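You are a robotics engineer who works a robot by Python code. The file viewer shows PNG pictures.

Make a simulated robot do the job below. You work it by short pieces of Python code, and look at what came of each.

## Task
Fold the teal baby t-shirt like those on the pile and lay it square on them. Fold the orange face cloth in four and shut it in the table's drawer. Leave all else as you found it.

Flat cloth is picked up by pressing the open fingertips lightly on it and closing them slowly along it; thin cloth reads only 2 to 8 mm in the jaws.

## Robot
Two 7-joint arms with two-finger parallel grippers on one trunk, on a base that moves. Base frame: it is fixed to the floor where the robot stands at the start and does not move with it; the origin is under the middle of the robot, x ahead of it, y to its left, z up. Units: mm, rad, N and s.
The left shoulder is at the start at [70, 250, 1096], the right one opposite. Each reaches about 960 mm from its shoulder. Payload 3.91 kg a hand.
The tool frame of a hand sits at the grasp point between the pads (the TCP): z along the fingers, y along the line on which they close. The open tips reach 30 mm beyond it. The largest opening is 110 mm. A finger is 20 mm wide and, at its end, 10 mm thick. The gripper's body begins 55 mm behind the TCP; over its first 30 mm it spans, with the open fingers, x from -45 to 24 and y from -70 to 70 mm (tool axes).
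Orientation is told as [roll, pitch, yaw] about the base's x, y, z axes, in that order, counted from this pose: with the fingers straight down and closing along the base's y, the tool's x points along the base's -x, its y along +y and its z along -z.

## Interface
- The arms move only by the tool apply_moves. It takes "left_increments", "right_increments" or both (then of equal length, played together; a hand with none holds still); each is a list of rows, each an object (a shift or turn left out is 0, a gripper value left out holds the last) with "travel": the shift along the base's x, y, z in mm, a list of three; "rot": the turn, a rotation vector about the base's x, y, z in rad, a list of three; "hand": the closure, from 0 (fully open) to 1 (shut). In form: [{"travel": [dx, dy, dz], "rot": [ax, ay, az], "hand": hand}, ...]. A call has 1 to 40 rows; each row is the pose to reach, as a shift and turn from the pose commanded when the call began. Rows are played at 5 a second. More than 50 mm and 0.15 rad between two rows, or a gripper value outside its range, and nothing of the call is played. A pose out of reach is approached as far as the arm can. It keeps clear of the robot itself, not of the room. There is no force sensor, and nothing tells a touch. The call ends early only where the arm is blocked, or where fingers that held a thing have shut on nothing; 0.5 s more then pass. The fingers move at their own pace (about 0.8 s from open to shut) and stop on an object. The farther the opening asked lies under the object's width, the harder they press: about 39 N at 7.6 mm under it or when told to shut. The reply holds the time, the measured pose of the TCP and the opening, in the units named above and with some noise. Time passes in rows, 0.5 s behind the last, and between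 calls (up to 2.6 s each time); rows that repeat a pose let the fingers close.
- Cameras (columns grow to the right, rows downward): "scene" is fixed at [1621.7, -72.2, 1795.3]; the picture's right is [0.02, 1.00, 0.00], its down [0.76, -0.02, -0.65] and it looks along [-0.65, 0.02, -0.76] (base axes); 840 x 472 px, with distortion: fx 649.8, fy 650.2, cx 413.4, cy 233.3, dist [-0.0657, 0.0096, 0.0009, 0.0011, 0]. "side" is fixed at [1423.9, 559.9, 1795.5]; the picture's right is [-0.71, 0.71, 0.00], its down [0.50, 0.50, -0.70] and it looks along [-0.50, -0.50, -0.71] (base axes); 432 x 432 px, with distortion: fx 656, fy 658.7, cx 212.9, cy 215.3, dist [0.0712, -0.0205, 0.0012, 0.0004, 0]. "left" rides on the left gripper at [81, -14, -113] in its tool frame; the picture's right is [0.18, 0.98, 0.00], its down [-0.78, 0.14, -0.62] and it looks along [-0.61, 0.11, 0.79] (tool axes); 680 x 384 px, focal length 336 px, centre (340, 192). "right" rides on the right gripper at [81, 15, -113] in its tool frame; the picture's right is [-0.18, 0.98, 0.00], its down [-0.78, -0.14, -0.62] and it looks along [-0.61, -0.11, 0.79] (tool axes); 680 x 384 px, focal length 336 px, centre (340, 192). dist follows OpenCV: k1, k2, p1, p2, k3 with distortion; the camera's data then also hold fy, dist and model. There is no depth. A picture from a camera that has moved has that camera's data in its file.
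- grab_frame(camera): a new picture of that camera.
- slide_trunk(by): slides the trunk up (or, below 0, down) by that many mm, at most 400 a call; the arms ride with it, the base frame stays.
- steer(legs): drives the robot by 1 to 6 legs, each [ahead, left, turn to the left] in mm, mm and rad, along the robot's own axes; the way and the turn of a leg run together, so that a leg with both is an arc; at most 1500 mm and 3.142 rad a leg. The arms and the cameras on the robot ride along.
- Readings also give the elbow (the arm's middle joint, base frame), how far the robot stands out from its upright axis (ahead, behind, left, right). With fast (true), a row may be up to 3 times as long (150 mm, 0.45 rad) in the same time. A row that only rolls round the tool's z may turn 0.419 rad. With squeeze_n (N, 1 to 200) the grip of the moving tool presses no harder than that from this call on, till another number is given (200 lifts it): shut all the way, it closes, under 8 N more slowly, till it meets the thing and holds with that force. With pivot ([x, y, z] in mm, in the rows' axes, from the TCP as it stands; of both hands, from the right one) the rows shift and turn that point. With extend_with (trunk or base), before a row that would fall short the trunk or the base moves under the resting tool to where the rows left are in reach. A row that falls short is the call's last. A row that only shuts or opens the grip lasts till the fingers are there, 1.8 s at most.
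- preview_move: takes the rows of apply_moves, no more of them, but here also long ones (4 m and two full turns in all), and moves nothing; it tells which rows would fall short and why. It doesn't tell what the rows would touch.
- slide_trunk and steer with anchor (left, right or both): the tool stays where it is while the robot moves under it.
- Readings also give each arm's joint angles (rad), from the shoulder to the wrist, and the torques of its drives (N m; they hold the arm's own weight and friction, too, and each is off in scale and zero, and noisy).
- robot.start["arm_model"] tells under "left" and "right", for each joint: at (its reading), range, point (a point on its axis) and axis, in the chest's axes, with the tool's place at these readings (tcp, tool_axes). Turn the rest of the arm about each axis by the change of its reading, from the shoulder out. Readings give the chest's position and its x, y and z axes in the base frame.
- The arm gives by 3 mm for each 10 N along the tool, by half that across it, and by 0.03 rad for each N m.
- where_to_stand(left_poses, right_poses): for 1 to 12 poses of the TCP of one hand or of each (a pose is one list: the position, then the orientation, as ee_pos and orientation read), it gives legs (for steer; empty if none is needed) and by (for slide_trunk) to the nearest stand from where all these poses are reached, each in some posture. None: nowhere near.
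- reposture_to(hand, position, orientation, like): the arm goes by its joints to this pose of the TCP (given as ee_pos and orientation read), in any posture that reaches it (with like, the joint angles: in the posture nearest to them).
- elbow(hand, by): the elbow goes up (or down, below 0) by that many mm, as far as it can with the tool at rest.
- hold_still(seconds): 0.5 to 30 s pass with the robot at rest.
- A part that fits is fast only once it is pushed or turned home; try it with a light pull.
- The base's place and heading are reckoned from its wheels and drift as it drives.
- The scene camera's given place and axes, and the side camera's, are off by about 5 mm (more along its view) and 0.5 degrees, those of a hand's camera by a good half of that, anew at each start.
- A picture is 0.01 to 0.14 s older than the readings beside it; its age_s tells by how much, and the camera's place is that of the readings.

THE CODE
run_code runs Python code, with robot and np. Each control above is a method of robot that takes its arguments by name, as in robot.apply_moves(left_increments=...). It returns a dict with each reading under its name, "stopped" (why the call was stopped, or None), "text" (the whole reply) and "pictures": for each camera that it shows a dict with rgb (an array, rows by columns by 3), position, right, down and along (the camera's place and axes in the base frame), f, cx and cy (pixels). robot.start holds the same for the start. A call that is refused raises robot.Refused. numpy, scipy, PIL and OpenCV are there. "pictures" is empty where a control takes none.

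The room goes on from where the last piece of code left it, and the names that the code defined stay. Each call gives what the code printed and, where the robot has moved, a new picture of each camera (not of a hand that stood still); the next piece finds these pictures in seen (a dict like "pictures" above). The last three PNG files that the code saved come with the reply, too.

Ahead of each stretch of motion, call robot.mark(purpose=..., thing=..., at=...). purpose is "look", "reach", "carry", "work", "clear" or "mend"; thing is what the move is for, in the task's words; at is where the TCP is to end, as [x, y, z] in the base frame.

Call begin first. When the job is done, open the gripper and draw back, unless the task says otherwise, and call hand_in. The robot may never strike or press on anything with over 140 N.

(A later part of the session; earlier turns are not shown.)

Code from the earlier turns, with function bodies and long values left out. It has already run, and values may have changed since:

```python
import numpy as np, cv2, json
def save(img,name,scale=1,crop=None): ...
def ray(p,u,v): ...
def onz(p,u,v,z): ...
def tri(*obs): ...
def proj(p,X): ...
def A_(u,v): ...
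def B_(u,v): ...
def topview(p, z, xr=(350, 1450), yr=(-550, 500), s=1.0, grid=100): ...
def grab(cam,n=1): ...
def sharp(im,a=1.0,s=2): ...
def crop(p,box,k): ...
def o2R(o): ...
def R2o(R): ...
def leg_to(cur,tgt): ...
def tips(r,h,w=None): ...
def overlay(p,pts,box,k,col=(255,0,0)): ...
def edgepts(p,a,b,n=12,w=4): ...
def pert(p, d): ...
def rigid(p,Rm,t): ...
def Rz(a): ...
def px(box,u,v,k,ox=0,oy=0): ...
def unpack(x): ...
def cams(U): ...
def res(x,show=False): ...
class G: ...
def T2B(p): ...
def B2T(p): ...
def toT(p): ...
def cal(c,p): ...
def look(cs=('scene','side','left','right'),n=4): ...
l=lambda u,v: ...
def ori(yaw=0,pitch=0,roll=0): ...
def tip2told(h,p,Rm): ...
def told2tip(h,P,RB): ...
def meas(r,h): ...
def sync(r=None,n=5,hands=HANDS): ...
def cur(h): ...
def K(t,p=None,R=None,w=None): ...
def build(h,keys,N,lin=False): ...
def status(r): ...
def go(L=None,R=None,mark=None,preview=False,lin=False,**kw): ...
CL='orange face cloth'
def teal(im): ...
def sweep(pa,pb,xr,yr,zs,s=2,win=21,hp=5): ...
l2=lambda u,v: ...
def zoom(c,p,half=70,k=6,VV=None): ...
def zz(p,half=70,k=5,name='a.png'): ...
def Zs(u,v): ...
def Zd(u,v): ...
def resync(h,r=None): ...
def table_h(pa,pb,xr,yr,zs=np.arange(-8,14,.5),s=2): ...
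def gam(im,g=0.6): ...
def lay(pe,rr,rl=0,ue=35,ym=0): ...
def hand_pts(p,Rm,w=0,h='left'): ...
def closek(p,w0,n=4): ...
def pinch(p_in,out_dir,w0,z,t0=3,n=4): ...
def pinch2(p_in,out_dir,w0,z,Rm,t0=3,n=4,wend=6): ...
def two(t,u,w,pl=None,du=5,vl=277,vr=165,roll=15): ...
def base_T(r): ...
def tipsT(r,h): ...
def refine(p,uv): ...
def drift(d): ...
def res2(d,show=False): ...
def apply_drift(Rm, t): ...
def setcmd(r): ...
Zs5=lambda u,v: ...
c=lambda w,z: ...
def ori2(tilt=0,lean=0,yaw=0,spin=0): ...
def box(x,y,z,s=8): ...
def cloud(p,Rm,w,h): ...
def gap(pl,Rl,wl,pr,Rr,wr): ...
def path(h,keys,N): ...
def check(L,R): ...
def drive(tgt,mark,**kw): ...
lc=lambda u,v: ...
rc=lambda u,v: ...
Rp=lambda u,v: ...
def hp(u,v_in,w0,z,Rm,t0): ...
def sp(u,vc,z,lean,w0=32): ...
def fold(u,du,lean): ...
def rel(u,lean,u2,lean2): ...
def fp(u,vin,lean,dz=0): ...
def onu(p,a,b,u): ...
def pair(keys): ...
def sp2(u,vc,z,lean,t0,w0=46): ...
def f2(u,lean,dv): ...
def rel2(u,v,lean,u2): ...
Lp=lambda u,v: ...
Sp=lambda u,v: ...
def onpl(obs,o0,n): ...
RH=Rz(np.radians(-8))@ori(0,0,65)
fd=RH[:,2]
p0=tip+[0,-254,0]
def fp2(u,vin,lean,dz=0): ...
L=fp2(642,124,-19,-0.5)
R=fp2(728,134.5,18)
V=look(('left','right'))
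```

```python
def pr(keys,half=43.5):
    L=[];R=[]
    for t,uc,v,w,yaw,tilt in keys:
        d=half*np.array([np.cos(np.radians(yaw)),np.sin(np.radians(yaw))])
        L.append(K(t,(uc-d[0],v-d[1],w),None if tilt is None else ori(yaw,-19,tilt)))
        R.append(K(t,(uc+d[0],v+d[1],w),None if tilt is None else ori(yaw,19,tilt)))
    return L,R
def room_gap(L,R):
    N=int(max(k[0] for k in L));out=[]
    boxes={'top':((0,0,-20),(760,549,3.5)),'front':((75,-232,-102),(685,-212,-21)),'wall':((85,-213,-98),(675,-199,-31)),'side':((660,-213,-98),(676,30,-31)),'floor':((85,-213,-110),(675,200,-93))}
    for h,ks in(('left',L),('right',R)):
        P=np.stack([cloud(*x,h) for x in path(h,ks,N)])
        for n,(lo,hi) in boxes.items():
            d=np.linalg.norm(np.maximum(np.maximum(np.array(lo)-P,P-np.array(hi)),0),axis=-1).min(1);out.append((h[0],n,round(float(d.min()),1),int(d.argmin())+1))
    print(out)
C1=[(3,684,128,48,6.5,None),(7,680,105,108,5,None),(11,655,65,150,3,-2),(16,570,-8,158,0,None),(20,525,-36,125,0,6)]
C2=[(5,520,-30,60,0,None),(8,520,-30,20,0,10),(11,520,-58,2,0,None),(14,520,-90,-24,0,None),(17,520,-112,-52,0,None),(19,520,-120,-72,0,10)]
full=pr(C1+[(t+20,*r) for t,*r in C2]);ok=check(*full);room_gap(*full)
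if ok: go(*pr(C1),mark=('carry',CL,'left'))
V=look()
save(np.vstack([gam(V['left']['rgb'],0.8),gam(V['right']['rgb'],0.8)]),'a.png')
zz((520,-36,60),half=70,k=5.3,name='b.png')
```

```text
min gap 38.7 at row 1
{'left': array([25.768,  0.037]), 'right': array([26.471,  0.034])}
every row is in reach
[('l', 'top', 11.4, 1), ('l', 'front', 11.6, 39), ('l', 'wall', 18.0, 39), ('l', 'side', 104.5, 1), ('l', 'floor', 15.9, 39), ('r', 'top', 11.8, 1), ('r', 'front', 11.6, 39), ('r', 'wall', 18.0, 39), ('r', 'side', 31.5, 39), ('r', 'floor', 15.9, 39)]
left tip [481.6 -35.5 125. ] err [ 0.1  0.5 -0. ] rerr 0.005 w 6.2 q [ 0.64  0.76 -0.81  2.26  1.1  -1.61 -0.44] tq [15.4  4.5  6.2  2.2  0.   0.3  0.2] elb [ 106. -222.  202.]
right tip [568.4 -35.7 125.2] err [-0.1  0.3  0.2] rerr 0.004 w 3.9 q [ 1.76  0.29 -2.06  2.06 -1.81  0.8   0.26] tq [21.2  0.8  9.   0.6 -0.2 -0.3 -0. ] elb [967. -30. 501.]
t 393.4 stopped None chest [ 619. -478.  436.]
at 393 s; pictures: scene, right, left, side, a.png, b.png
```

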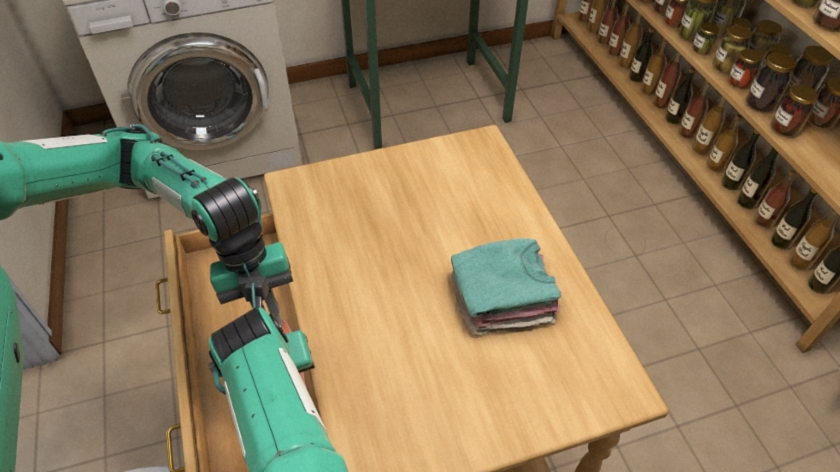

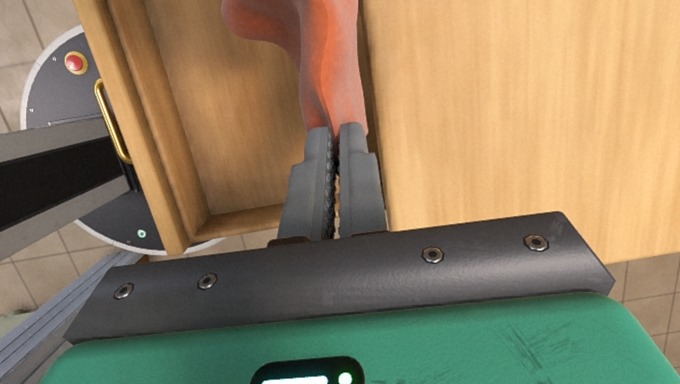

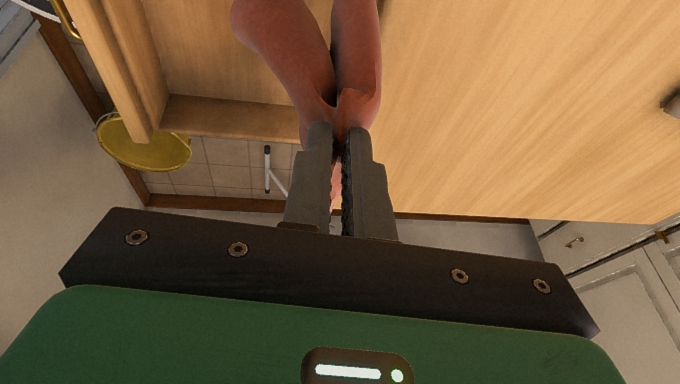

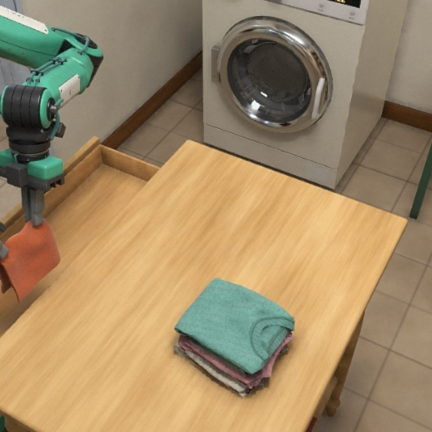

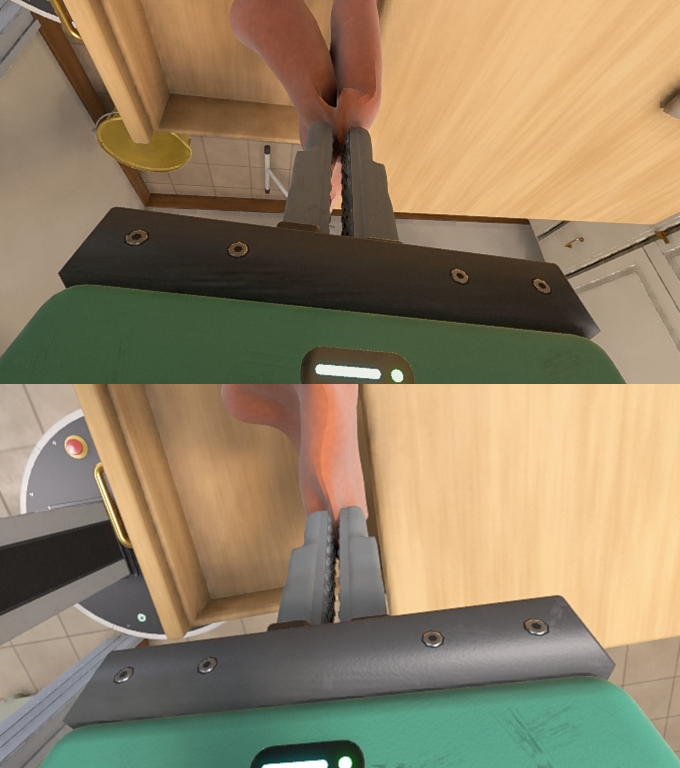

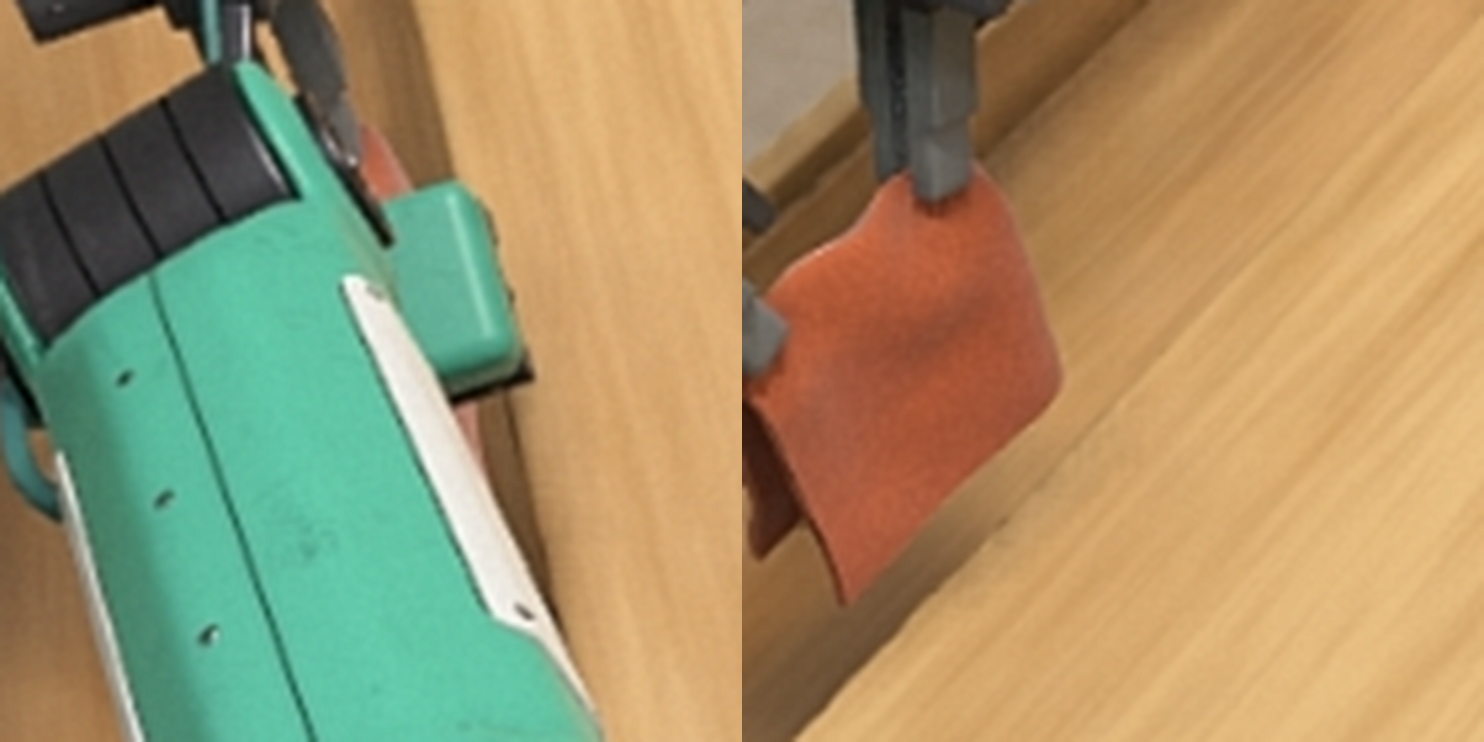

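```python
import inspect
V=look()
print(V.keys())
for h in ('left','right'): print(cur(h))
```

```text
dict_keys(['scene', 'side', 'left', 'right'])
(array([481.5, -36. , 125. ]), array([[-0.9455,  0.    ,  0.3256],
       [ 0.034 ,  0.9945,  0.0988],
       [-0.3238,  0.1045, -0.9403]]))
(array([568.5, -36. , 125. ]), array([[-0.9455,  0.    , -0.3256],
       [-0.034 ,  0.9945,  0.0988],
       [ 0.3238,  0.1045, -0.9403]]))
at 393 s; pictures: none, as the robot has not moved
```

```python
from PIL import Image
save(V['scene']['rgb'],'a.png')
zz((525,-36,60),half=70,k=5,name='b.png')
save(np.vstack([V['left']['rgb'],V['right']['rgb']]),'c.png')
import os;print(os.getcwd())
```

```text
/workdir/runs/start0
at 393 s; pictures: a.png, b.png, c.png
```

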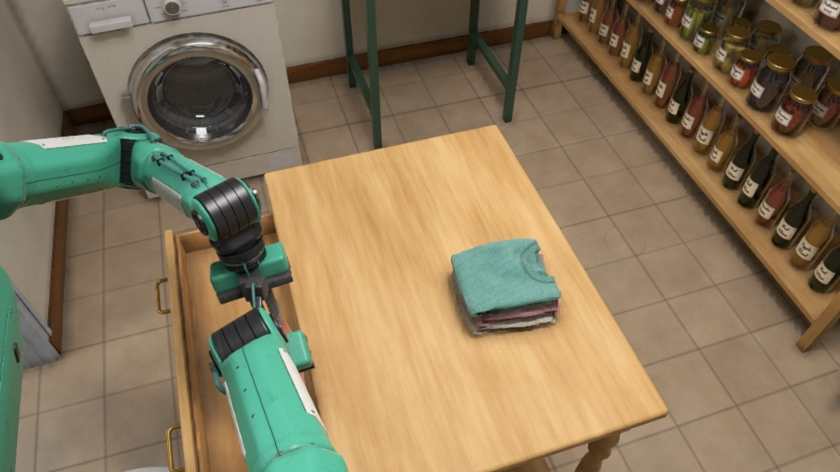

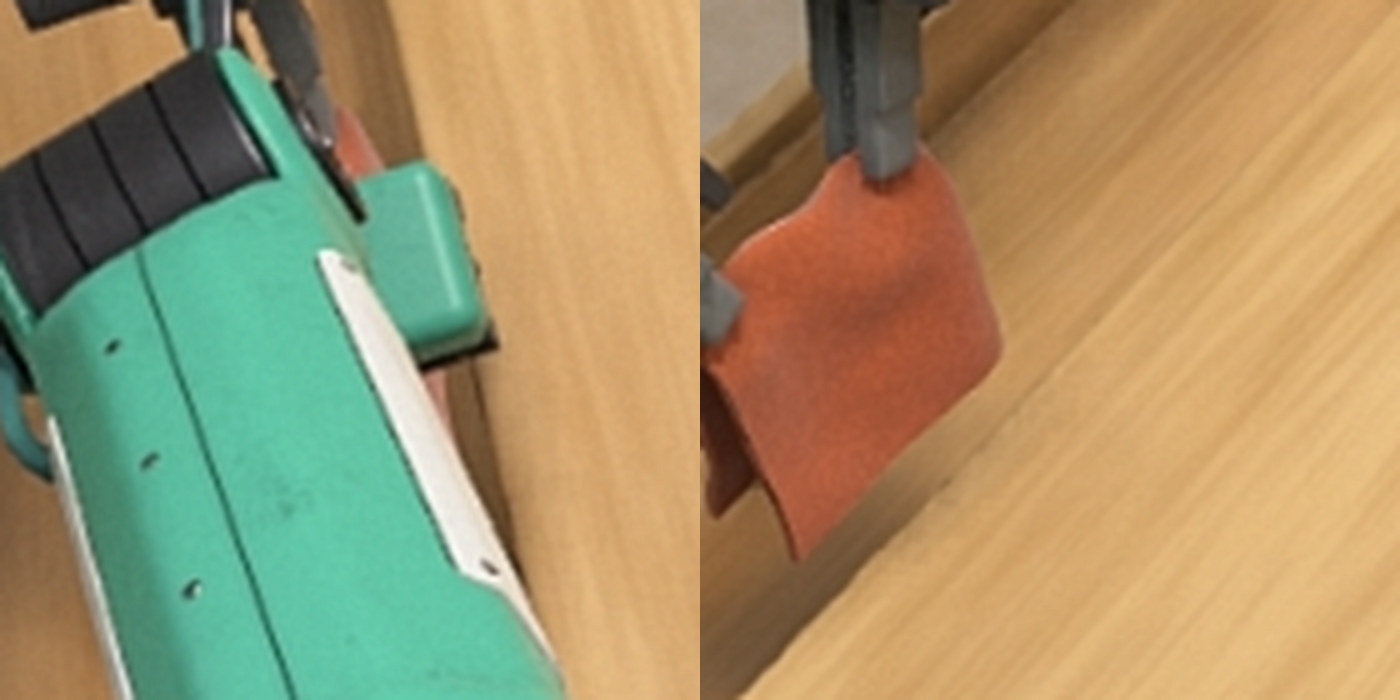

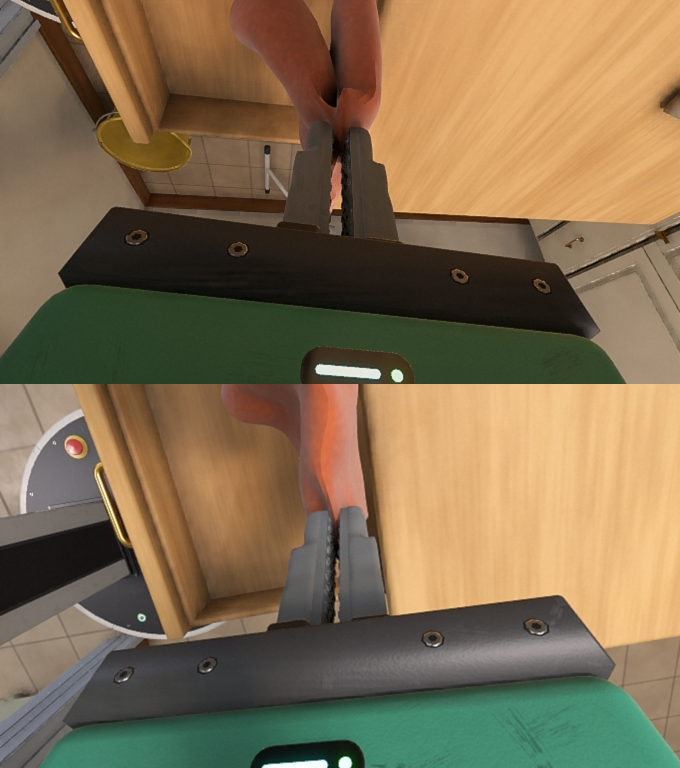

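```python
print(tri((V['left'],238,10),(V['right'],226,14)))
for T1 in (25,32):
    C3=[(3,522,-42,92,0,None),(7,520,-50,22,0,T1),(10,520,-85,6,0,T1),(13,520,-105,-22,0,T1-6),(16,520,-116,-52,0,None),(18,520,-120,-72,0,10)]
    L,R=pr(C3);room_gap(L,R)
    try: print(check(L,R))
    except Exception as e: print(e)
```

```text
(array([484.9, -94.9,  20.8]), [1.8, 1.8])
[('l', 'top', 43.6, 7), ('l', 'front', 11.6, 18), ('l', 'wall', 18.0, 18), ('l', 'side', 174.0, 14), ('l', 'floor', 15.9, 18), ('r', 'top', 43.6, 7), ('r', 'front', 11.6, 18), ('r', 'wall', 18.0, 18), ('r', 'side', 31.5, 18), ('r', 'floor', 15.9, 18)]
min gap 39.5 at row 1
{'left': array([21.35 ,  0.047]), 'right': array([21.35 ,  0.047])}
every row is in reach
True
[('l', 'top', 44.5, 7), ('l', 'front', 11.6, 18), ('l', 'wall', 18.0, 18), ('l', 'side', 174.0, 17), ('l', 'floor', 15.9, 18), ('r', 'top', 44.5, 7), ('r', 'front', 11.6, 18), ('r', 'wall', 18.0, 18), ('r', 'side', 31.5, 18), ('r', 'floor', 15.9, 18)]
min gap 39.5 at row 1
{'left': array([21.695,  0.065]), 'right': array([21.695,  0.065])}
every row is in reach
True
at 393 s; pictures: scene, side
```

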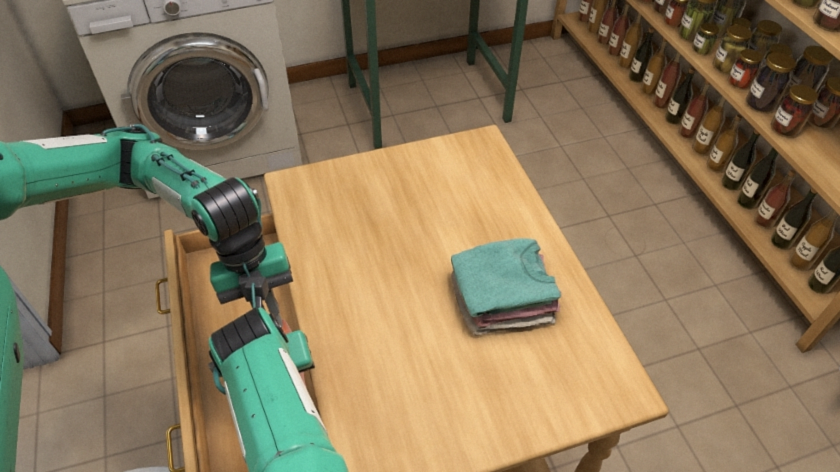

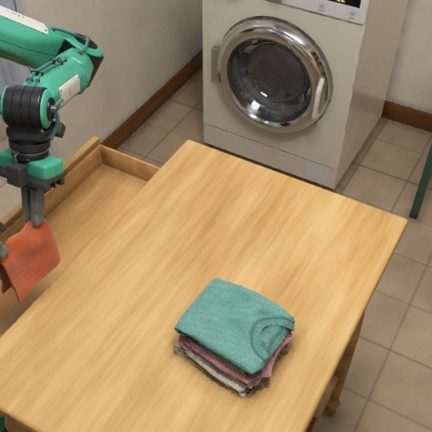

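```python
CA=[(3,522,-42,90,0,None),(7,520,-48,26,0,36)]
L,R=pr(CA);room_gap(L,R)
assert check(L,R)
r=go(L,R,mark=('carry',CL,'left'))
V=look()
zz((520,-48,-30),half=70,k=5,name='b.png')
save(np.vstack([V['left']['rgb'],V['right']['rgb']]),'c.png')
```

```text
[('l', 'top', 45.6, 7), ('l', 'front', 89.4, 7), ('l', 'wall', 88.9, 7), ('l', 'side', 182.0, 7), ('l', 'floor', 109.9, 7), ('r', 'top', 45.6, 7), ('r', 'front', 89.4, 7), ('r', 'wall', 88.9, 7), ('r', 'side', 86.7, 7), ('r', 'floor', 109.9, 7)]
min gap 39.5 at row 1
{'left': array([22.415,  0.075]), 'right': array([22.415,  0.075])}
every row is in reach
left tip [476.9 -48.5  25.7] err [ 0.4 -0.5 -0.3] rerr 0.004 w 4.8 q [ 0.23  0.86 -0.95  2.33  0.23 -1.1  -0.45] tq [10.3  6.2  4.4  6.  -0.3  0.5  0.2] elb [  77. -337.  175.]
right tip [562.9 -48.3  26.3] err [-0.6 -0.3  0.3] rerr 0.002 w 3.9 q [ 1.46  0.14 -2.23  2.12 -2.82  1.22  0.78] tq [19.5 -0.1  7.8  3.7 -0.7  0.3  0. ] elb [913. -18. 382.]
t 395.4 stopped None chest [ 618. -479.  437.]
at 396 s; pictures: scene, right, left, side, b.png, c.png
```

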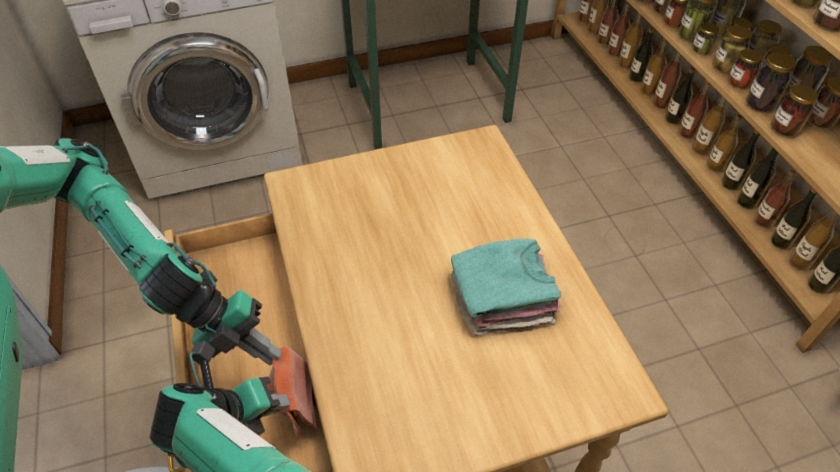

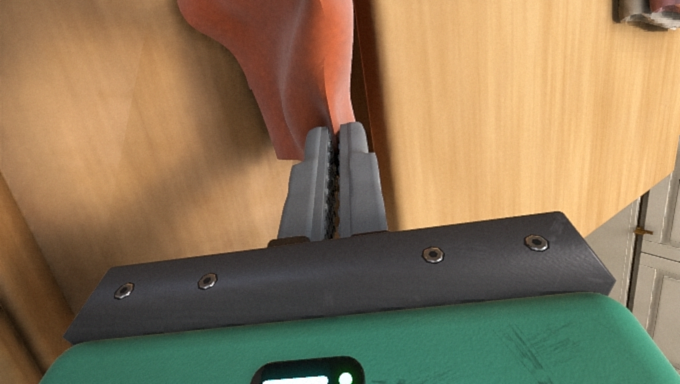

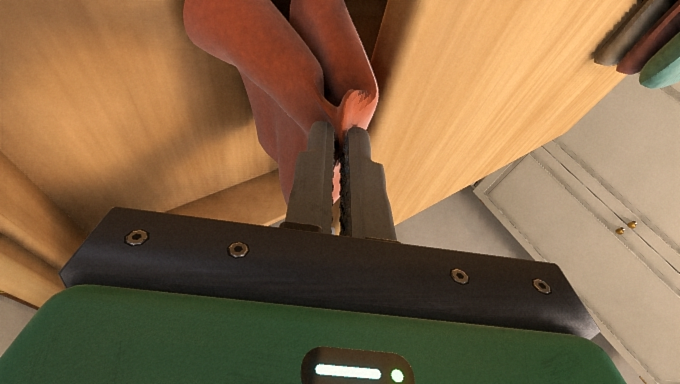

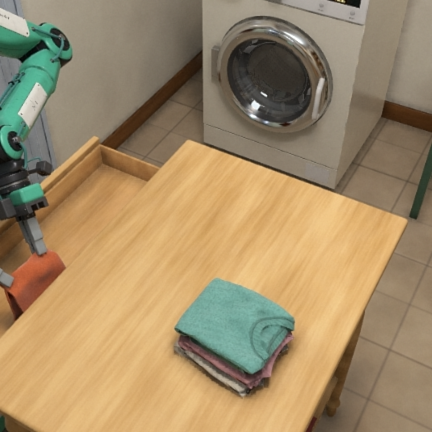

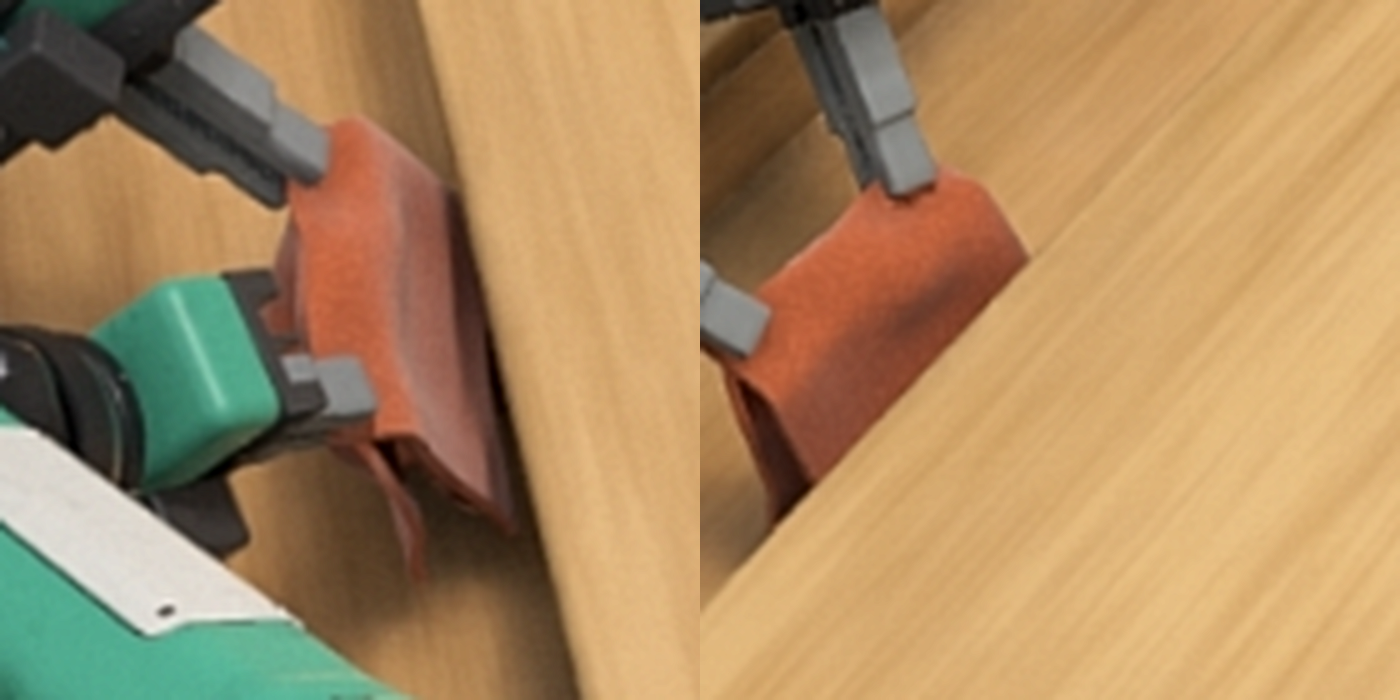

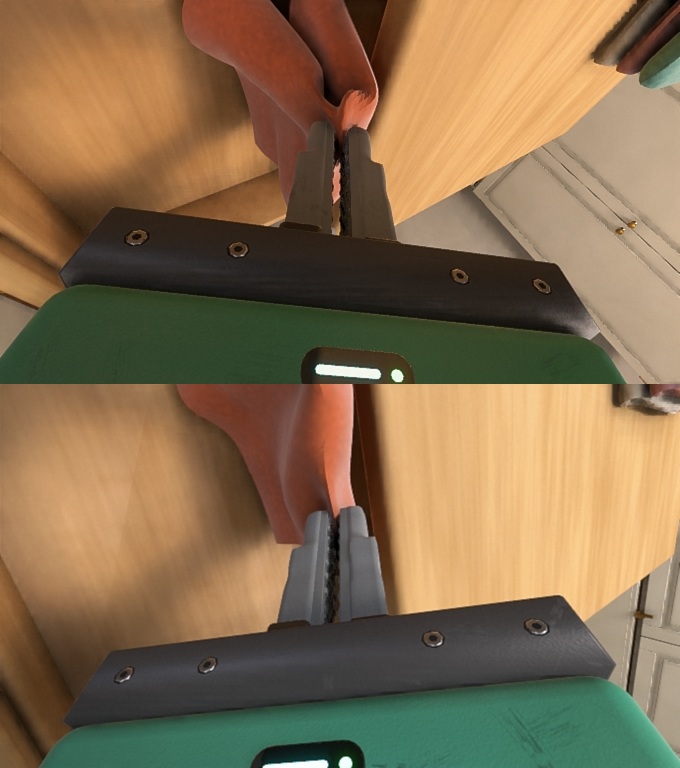

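```python
print('near-left corner',tri((V['left'],190,22),(V['right'],182,10)))
print('near-right corner',tri((V['left'],258,148),(V['right'],278,158),(V['scene'],*Zs(420,580)) ) if False else tri((V['left'],258,148),(V['right'],278,158)))
try:
    print(Zs(420,580))
except Exception as e: print(e)
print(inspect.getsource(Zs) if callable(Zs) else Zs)
```

```text
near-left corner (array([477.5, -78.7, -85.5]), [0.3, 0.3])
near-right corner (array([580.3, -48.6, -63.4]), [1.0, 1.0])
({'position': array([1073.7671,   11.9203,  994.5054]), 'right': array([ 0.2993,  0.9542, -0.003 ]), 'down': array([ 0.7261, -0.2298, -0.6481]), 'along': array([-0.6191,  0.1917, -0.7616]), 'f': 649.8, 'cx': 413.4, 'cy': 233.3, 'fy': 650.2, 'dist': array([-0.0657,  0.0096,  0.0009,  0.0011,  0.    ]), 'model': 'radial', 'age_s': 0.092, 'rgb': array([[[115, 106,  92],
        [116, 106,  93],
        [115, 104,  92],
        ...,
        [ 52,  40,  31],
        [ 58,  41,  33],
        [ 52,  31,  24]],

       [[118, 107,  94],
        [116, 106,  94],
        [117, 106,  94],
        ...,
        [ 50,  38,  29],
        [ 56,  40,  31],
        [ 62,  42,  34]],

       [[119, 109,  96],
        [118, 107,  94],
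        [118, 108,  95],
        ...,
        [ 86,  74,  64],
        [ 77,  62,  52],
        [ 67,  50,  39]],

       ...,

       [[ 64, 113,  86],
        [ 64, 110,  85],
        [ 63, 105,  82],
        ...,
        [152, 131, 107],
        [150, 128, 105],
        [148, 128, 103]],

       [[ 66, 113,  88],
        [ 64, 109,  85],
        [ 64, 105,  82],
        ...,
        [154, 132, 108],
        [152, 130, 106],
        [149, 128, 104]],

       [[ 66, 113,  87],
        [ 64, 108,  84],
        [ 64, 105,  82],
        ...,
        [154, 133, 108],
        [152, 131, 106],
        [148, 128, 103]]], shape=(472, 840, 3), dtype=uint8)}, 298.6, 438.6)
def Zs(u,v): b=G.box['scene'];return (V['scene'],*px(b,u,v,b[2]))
at 396 s; pictures: none, as the robot has not moved
```

```python
CB=[(2,520,-50,14,0,40),(7,520,-104,4,0,36)]
L,R=pr(CB);room_gap(L,R)
assert check(L,R)
r=go(L,R,mark=('carry',CL,'left'))
V=look()
zz((520,-70,-40),half=70,k=5,name='b.png')
```

```text
[('l', 'top', 42.3, 2), ('l', 'front', 42.0, 7), ('l', 'wall', 50.5, 6), ('l', 'side', 176.8, 7), ('l', 'floor', 87.9, 7), ('r', 'top', 42.3, 2), ('r', 'front', 42.0, 7), ('r', 'wall', 50.5, 6), ('r', 'side', 68.4, 6), ('r', 'floor', 87.9, 7)]
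min gap 39.5 at row 1
{'left': array([15.402,  0.035]), 'right': array([15.402,  0.035])}
every row is in reach
left tip [ 476.9 -104.1    3.4] err [ 0.4 -0.1 -0.6] rerr 0.002 w 4.8 q [ 0.08  0.89 -0.98  2.38  0.06 -1.08 -0.39] tq [ 6.6  6.5  4.1  6.7 -0.2  0.4  0.2] elb [  70. -378.  172.]
right tip [ 563.4 -104.1    4.8] err [-0.1 -0.1  0.8] rerr 0.003 w 3.9 q [ 1.55 -0.09 -2.44  2.17 -2.85  1.28  1.13] tq [18.4  0.4  6.2  3.9 -0.6  0.4 -0. ] elb [821. -16. 414.]
t 398.3 stopped None chest [ 618. -479.  435.]
at 398 s; pictures: scene, right, left, side, b.png
```

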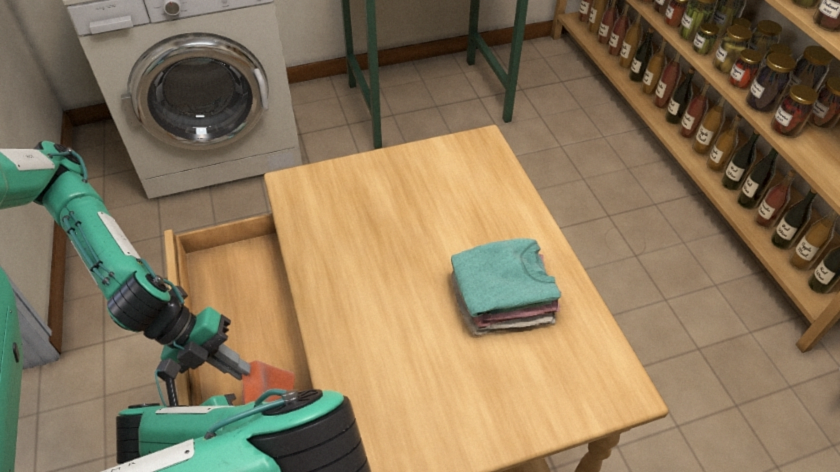

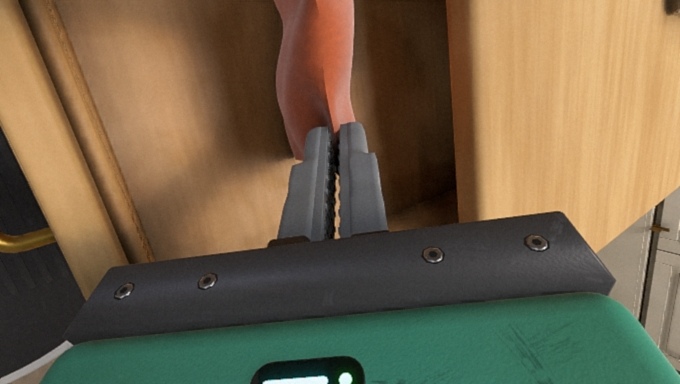

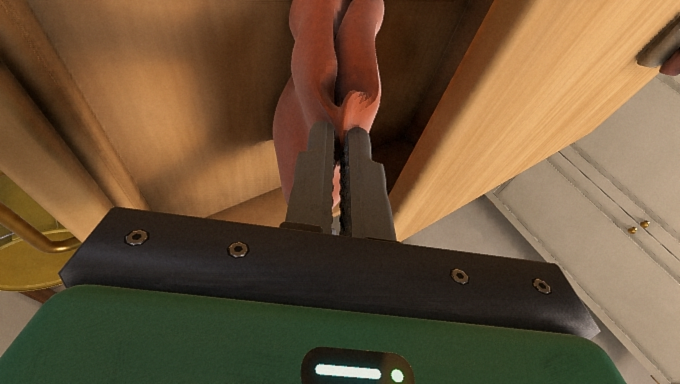

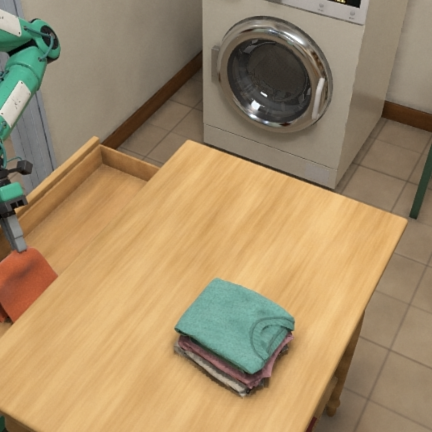

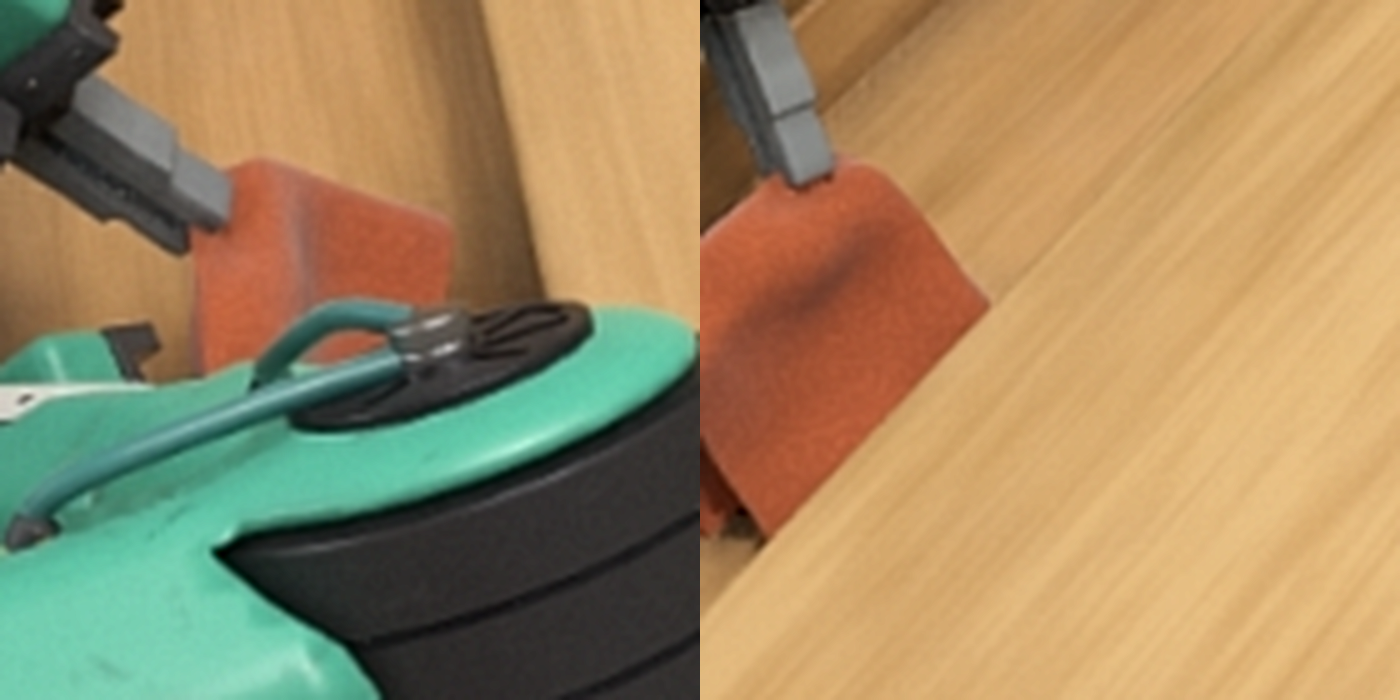

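```python
for CC in ([(3,520,-120,-22,0,28),(6,520,-126,-50,0,None),(9,520,-120,-72,0,10)],
           [(3,520,-126,-20,0,26),(6,520,-138,-46,0,None),(9,520,-140,-68,0,4)],
           [(3,520,-126,-20,0,26),(6,520,-142,-44,0,None),(9,520,-150,-66,0,2)]):
    L,R=pr(CC);room_gap(L,R)
    try: print(check(L,R))
    except Exception as e: print(e)
```

```text
[('l', 'top', 62.3, 9), ('l', 'front', 8.4, 8), ('l', 'wall', 17.4, 8), ('l', 'side', 174.0, 6), ('l', 'floor', 15.9, 9), ('r', 'top', 62.3, 9), ('r', 'front', 8.4, 8), ('r', 'wall', 17.4, 8), ('r', 'side', 31.5, 9), ('r', 'floor', 15.9, 9)]
min gap 39.5 at row 1
{'left': array([11.477,  0.052]), 'right': array([11.477,  0.052])}
every row is in reach
True
[('l', 'top', 73.5, 9), ('l', 'front', 19.2, 8), ('l', 'wall', 30.3, 8), ('l', 'side', 174.0, 6), ('l', 'floor', 21.0, 9), ('r', 'top', 73.5, 9), ('r', 'front', 19.2, 8), ('r', 'wall', 30.3, 8), ('r', 'side', 36.1, 9), ('r', 'floor', 21.0, 9)]
min gap 39.5 at row 1
{'left': array([11.954,  0.064]), 'right': array([11.954,  0.064])}
every row is in reach
True
[('l', 'top', 80.8, 9), ('l', 'front', 23.6, 8), ('l', 'wall', 30.8, 8), ('l', 'side', 174.0, 7), ('l', 'floor', 23.4, 9), ('r', 'top', 80.8, 9), ('r', 'front', 23.6, 8), ('r', 'wall', 30.8, 8), ('r', 'side', 38.2, 9), ('r', 'floor', 23.4, 9)]
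min gap 39.5 at row 1
{'left': array([11.859,  0.07 ]), 'right': array([11.859,  0.07 ])}
every row is in reach
True
at 398 s; pictures: scene, side
```

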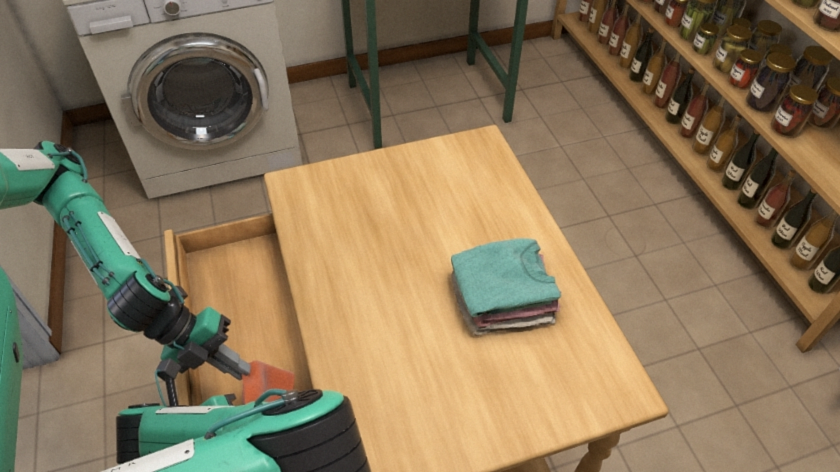

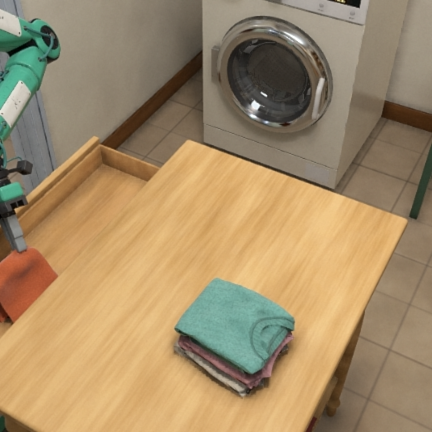

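```python
CC=[(3,520,-127,-19,0,27),(6,520,-143,-43,0,None),(9,520,-150,-63,0,7)]
L,R=pr(CC);room_gap(L,R)
assert check(L,R)
r=go(L,R,mark=('carry',CL,'left'))
V=look()
zz((520,-100,-70),half=70,k=5,name='b.png')
```

```text
[('l', 'top', 88.5, 9), ('l', 'front', 20.0, 8), ('l', 'wall', 28.2, 8), ('l', 'side', 174.0, 7), ('l', 'floor', 25.4, 9), ('r', 'top', 88.5, 9), ('r', 'front', 20.0, 8), ('r', 'wall', 28.2, 8), ('r', 'side', 39.0, 9), ('r', 'floor', 25.4, 9)]
min gap 39.5 at row 1
{'left': array([11.999,  0.058]), 'right': array([11.999,  0.058])}
every row is in reach
left tip [ 476.7 -149.8  -63.2] err [ 0.2  0.2 -0.2] rerr 0.004 w 4.1 q [ 0.2   0.86 -1.01  2.22  0.63 -1.19 -0.47] tq [8.2 6.3 4.8 5.4 0.1 0.3 0.3] elb [  79. -347.  169.]
right tip [ 563.3 -149.8  -62.1] err [-0.2  0.2  0.9] rerr 0.002 w 3.9 q [ 1.35  0.14 -2.27  2.03 -2.52  0.86  0.74] tq [17.5 -0.5  7.1  4.5 -0.3 -0.3  0. ] elb [911. -27. 338.]
t 400.5 stopped None chest [ 619. -479.  436.]
at 401 s; pictures: scene, right, left, side, b.png
```

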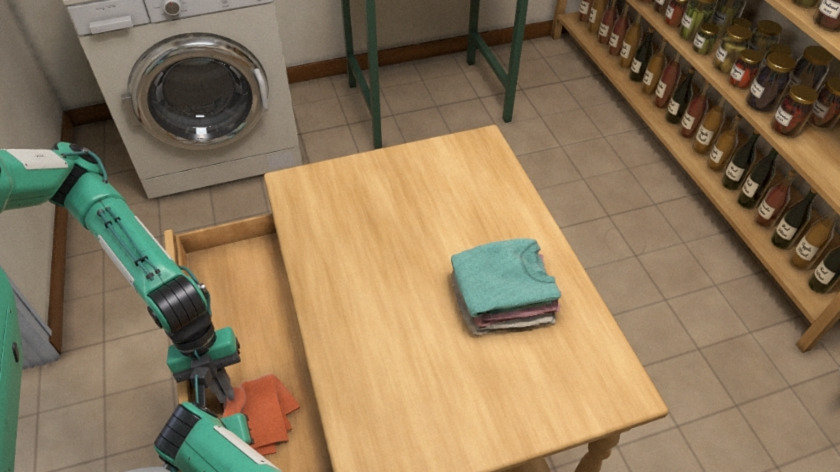

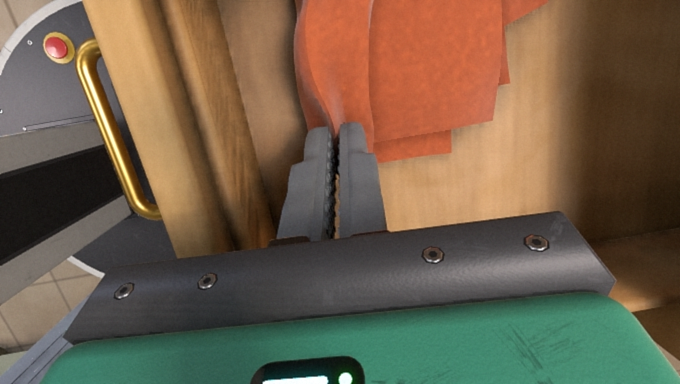

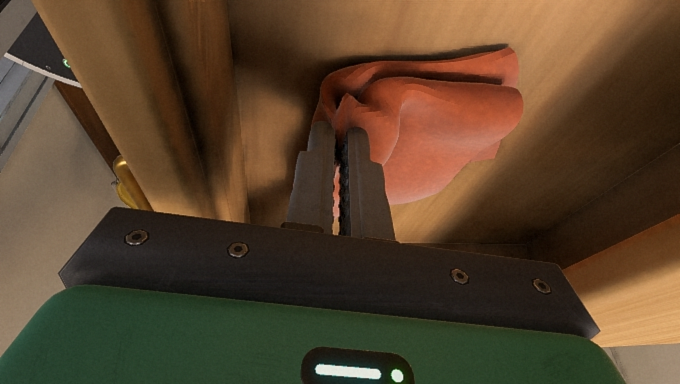

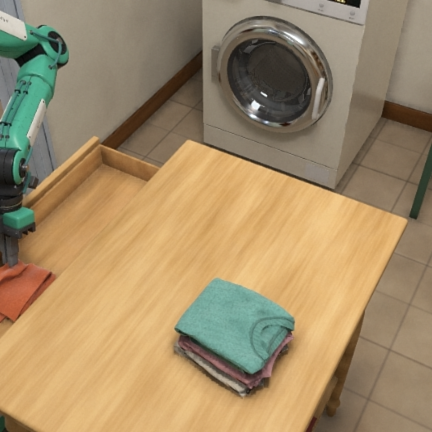

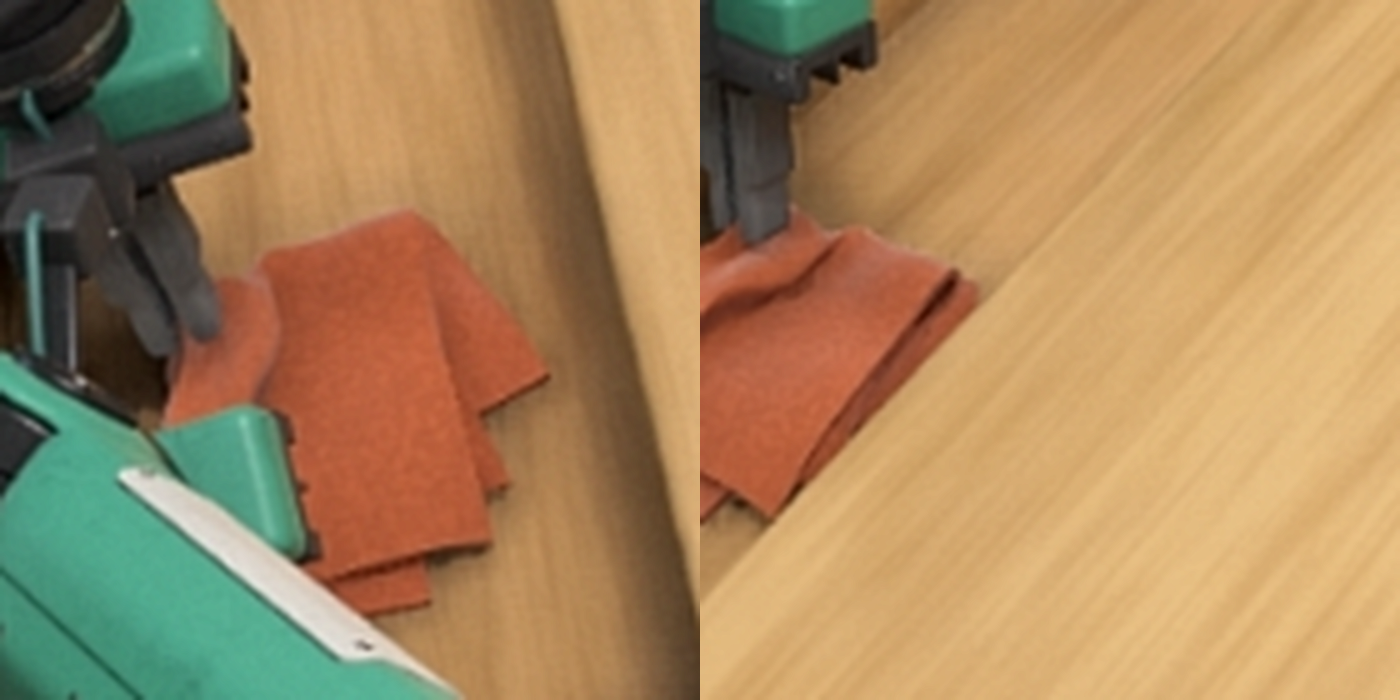

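```python
for n,(a,b),z in [('A',(548,377),-90),('B',(508,487),-88),('C top',(490,545),-82),('D',(430,602),-90),('centre-edge corner',(412,212),-72),('x',(482,413),-88),('e',(365,613),-90)]:
    print(n,onz(*Zs(a,b),z).round(0))
for n,(a,b),z in [('B',(509,82),-88),('C',(492,120),-82),('D',(451,152),-90),('De',(378,162),-90),('Ce',(375,141),-80),('A?',(548,0),-90),('x',(507,24),-88)]:
    print(n,onz(V['right'],a,b,z).round(0))
for n,(a,b),z in [('low',(510,45),-88),('up',(520,95),-72),('?',(497,157),-88),('lowfold',(325,75),-88)]:
    print(n,onz(V['left'],a,b,z).round(0))
save(sharp(gam(crop(V['left'],(280,0,580,230),4)[0] if isinstance(crop(V['left'],(280,0,580,230),4),tuple) else crop(V['left'],(280,0,580,230),4))),'a.png') if False else None
```

```text
A [521. -33. -90.]
B [559. -55. -88.]
C top [581. -64. -82.]
D [591. -89. -90.]
centre-edge corner [451. -68. -72.]
x [529. -58. -88.]
e [ 588. -111.  -90.]
B [552. -53. -88.]
C [570. -66. -82.]
D [585. -86. -90.]
De [ 583. -129.  -90.]
Ce [ 569. -130.  -80.]
A? [516. -31. -90.]
x [523. -54. -88.]
low [432. -76. -88.]
up [446. -68. -72.]
? [510. -33. -88.]
lowfold [ 458. -157.  -88.]
at 401 s; pictures: none, as the robot has not moved
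```

```python
V=look(n=8)
save(sharp(gam(crop(V['left'],(280,10,560,230),5),0.7)),'a.png')
save(sharp(gam(crop(V['right'],(270,0,570,200),5),0.8)),'b.png')
save(np.hstack([sharp(crop(V['scene'],(210,360,315,465),7)),sharp(crop(V['side'],(0,235,105,340),7))]),'c.png')
```

```text
at 401 s; pictures: a.png, b.png, c.png
```

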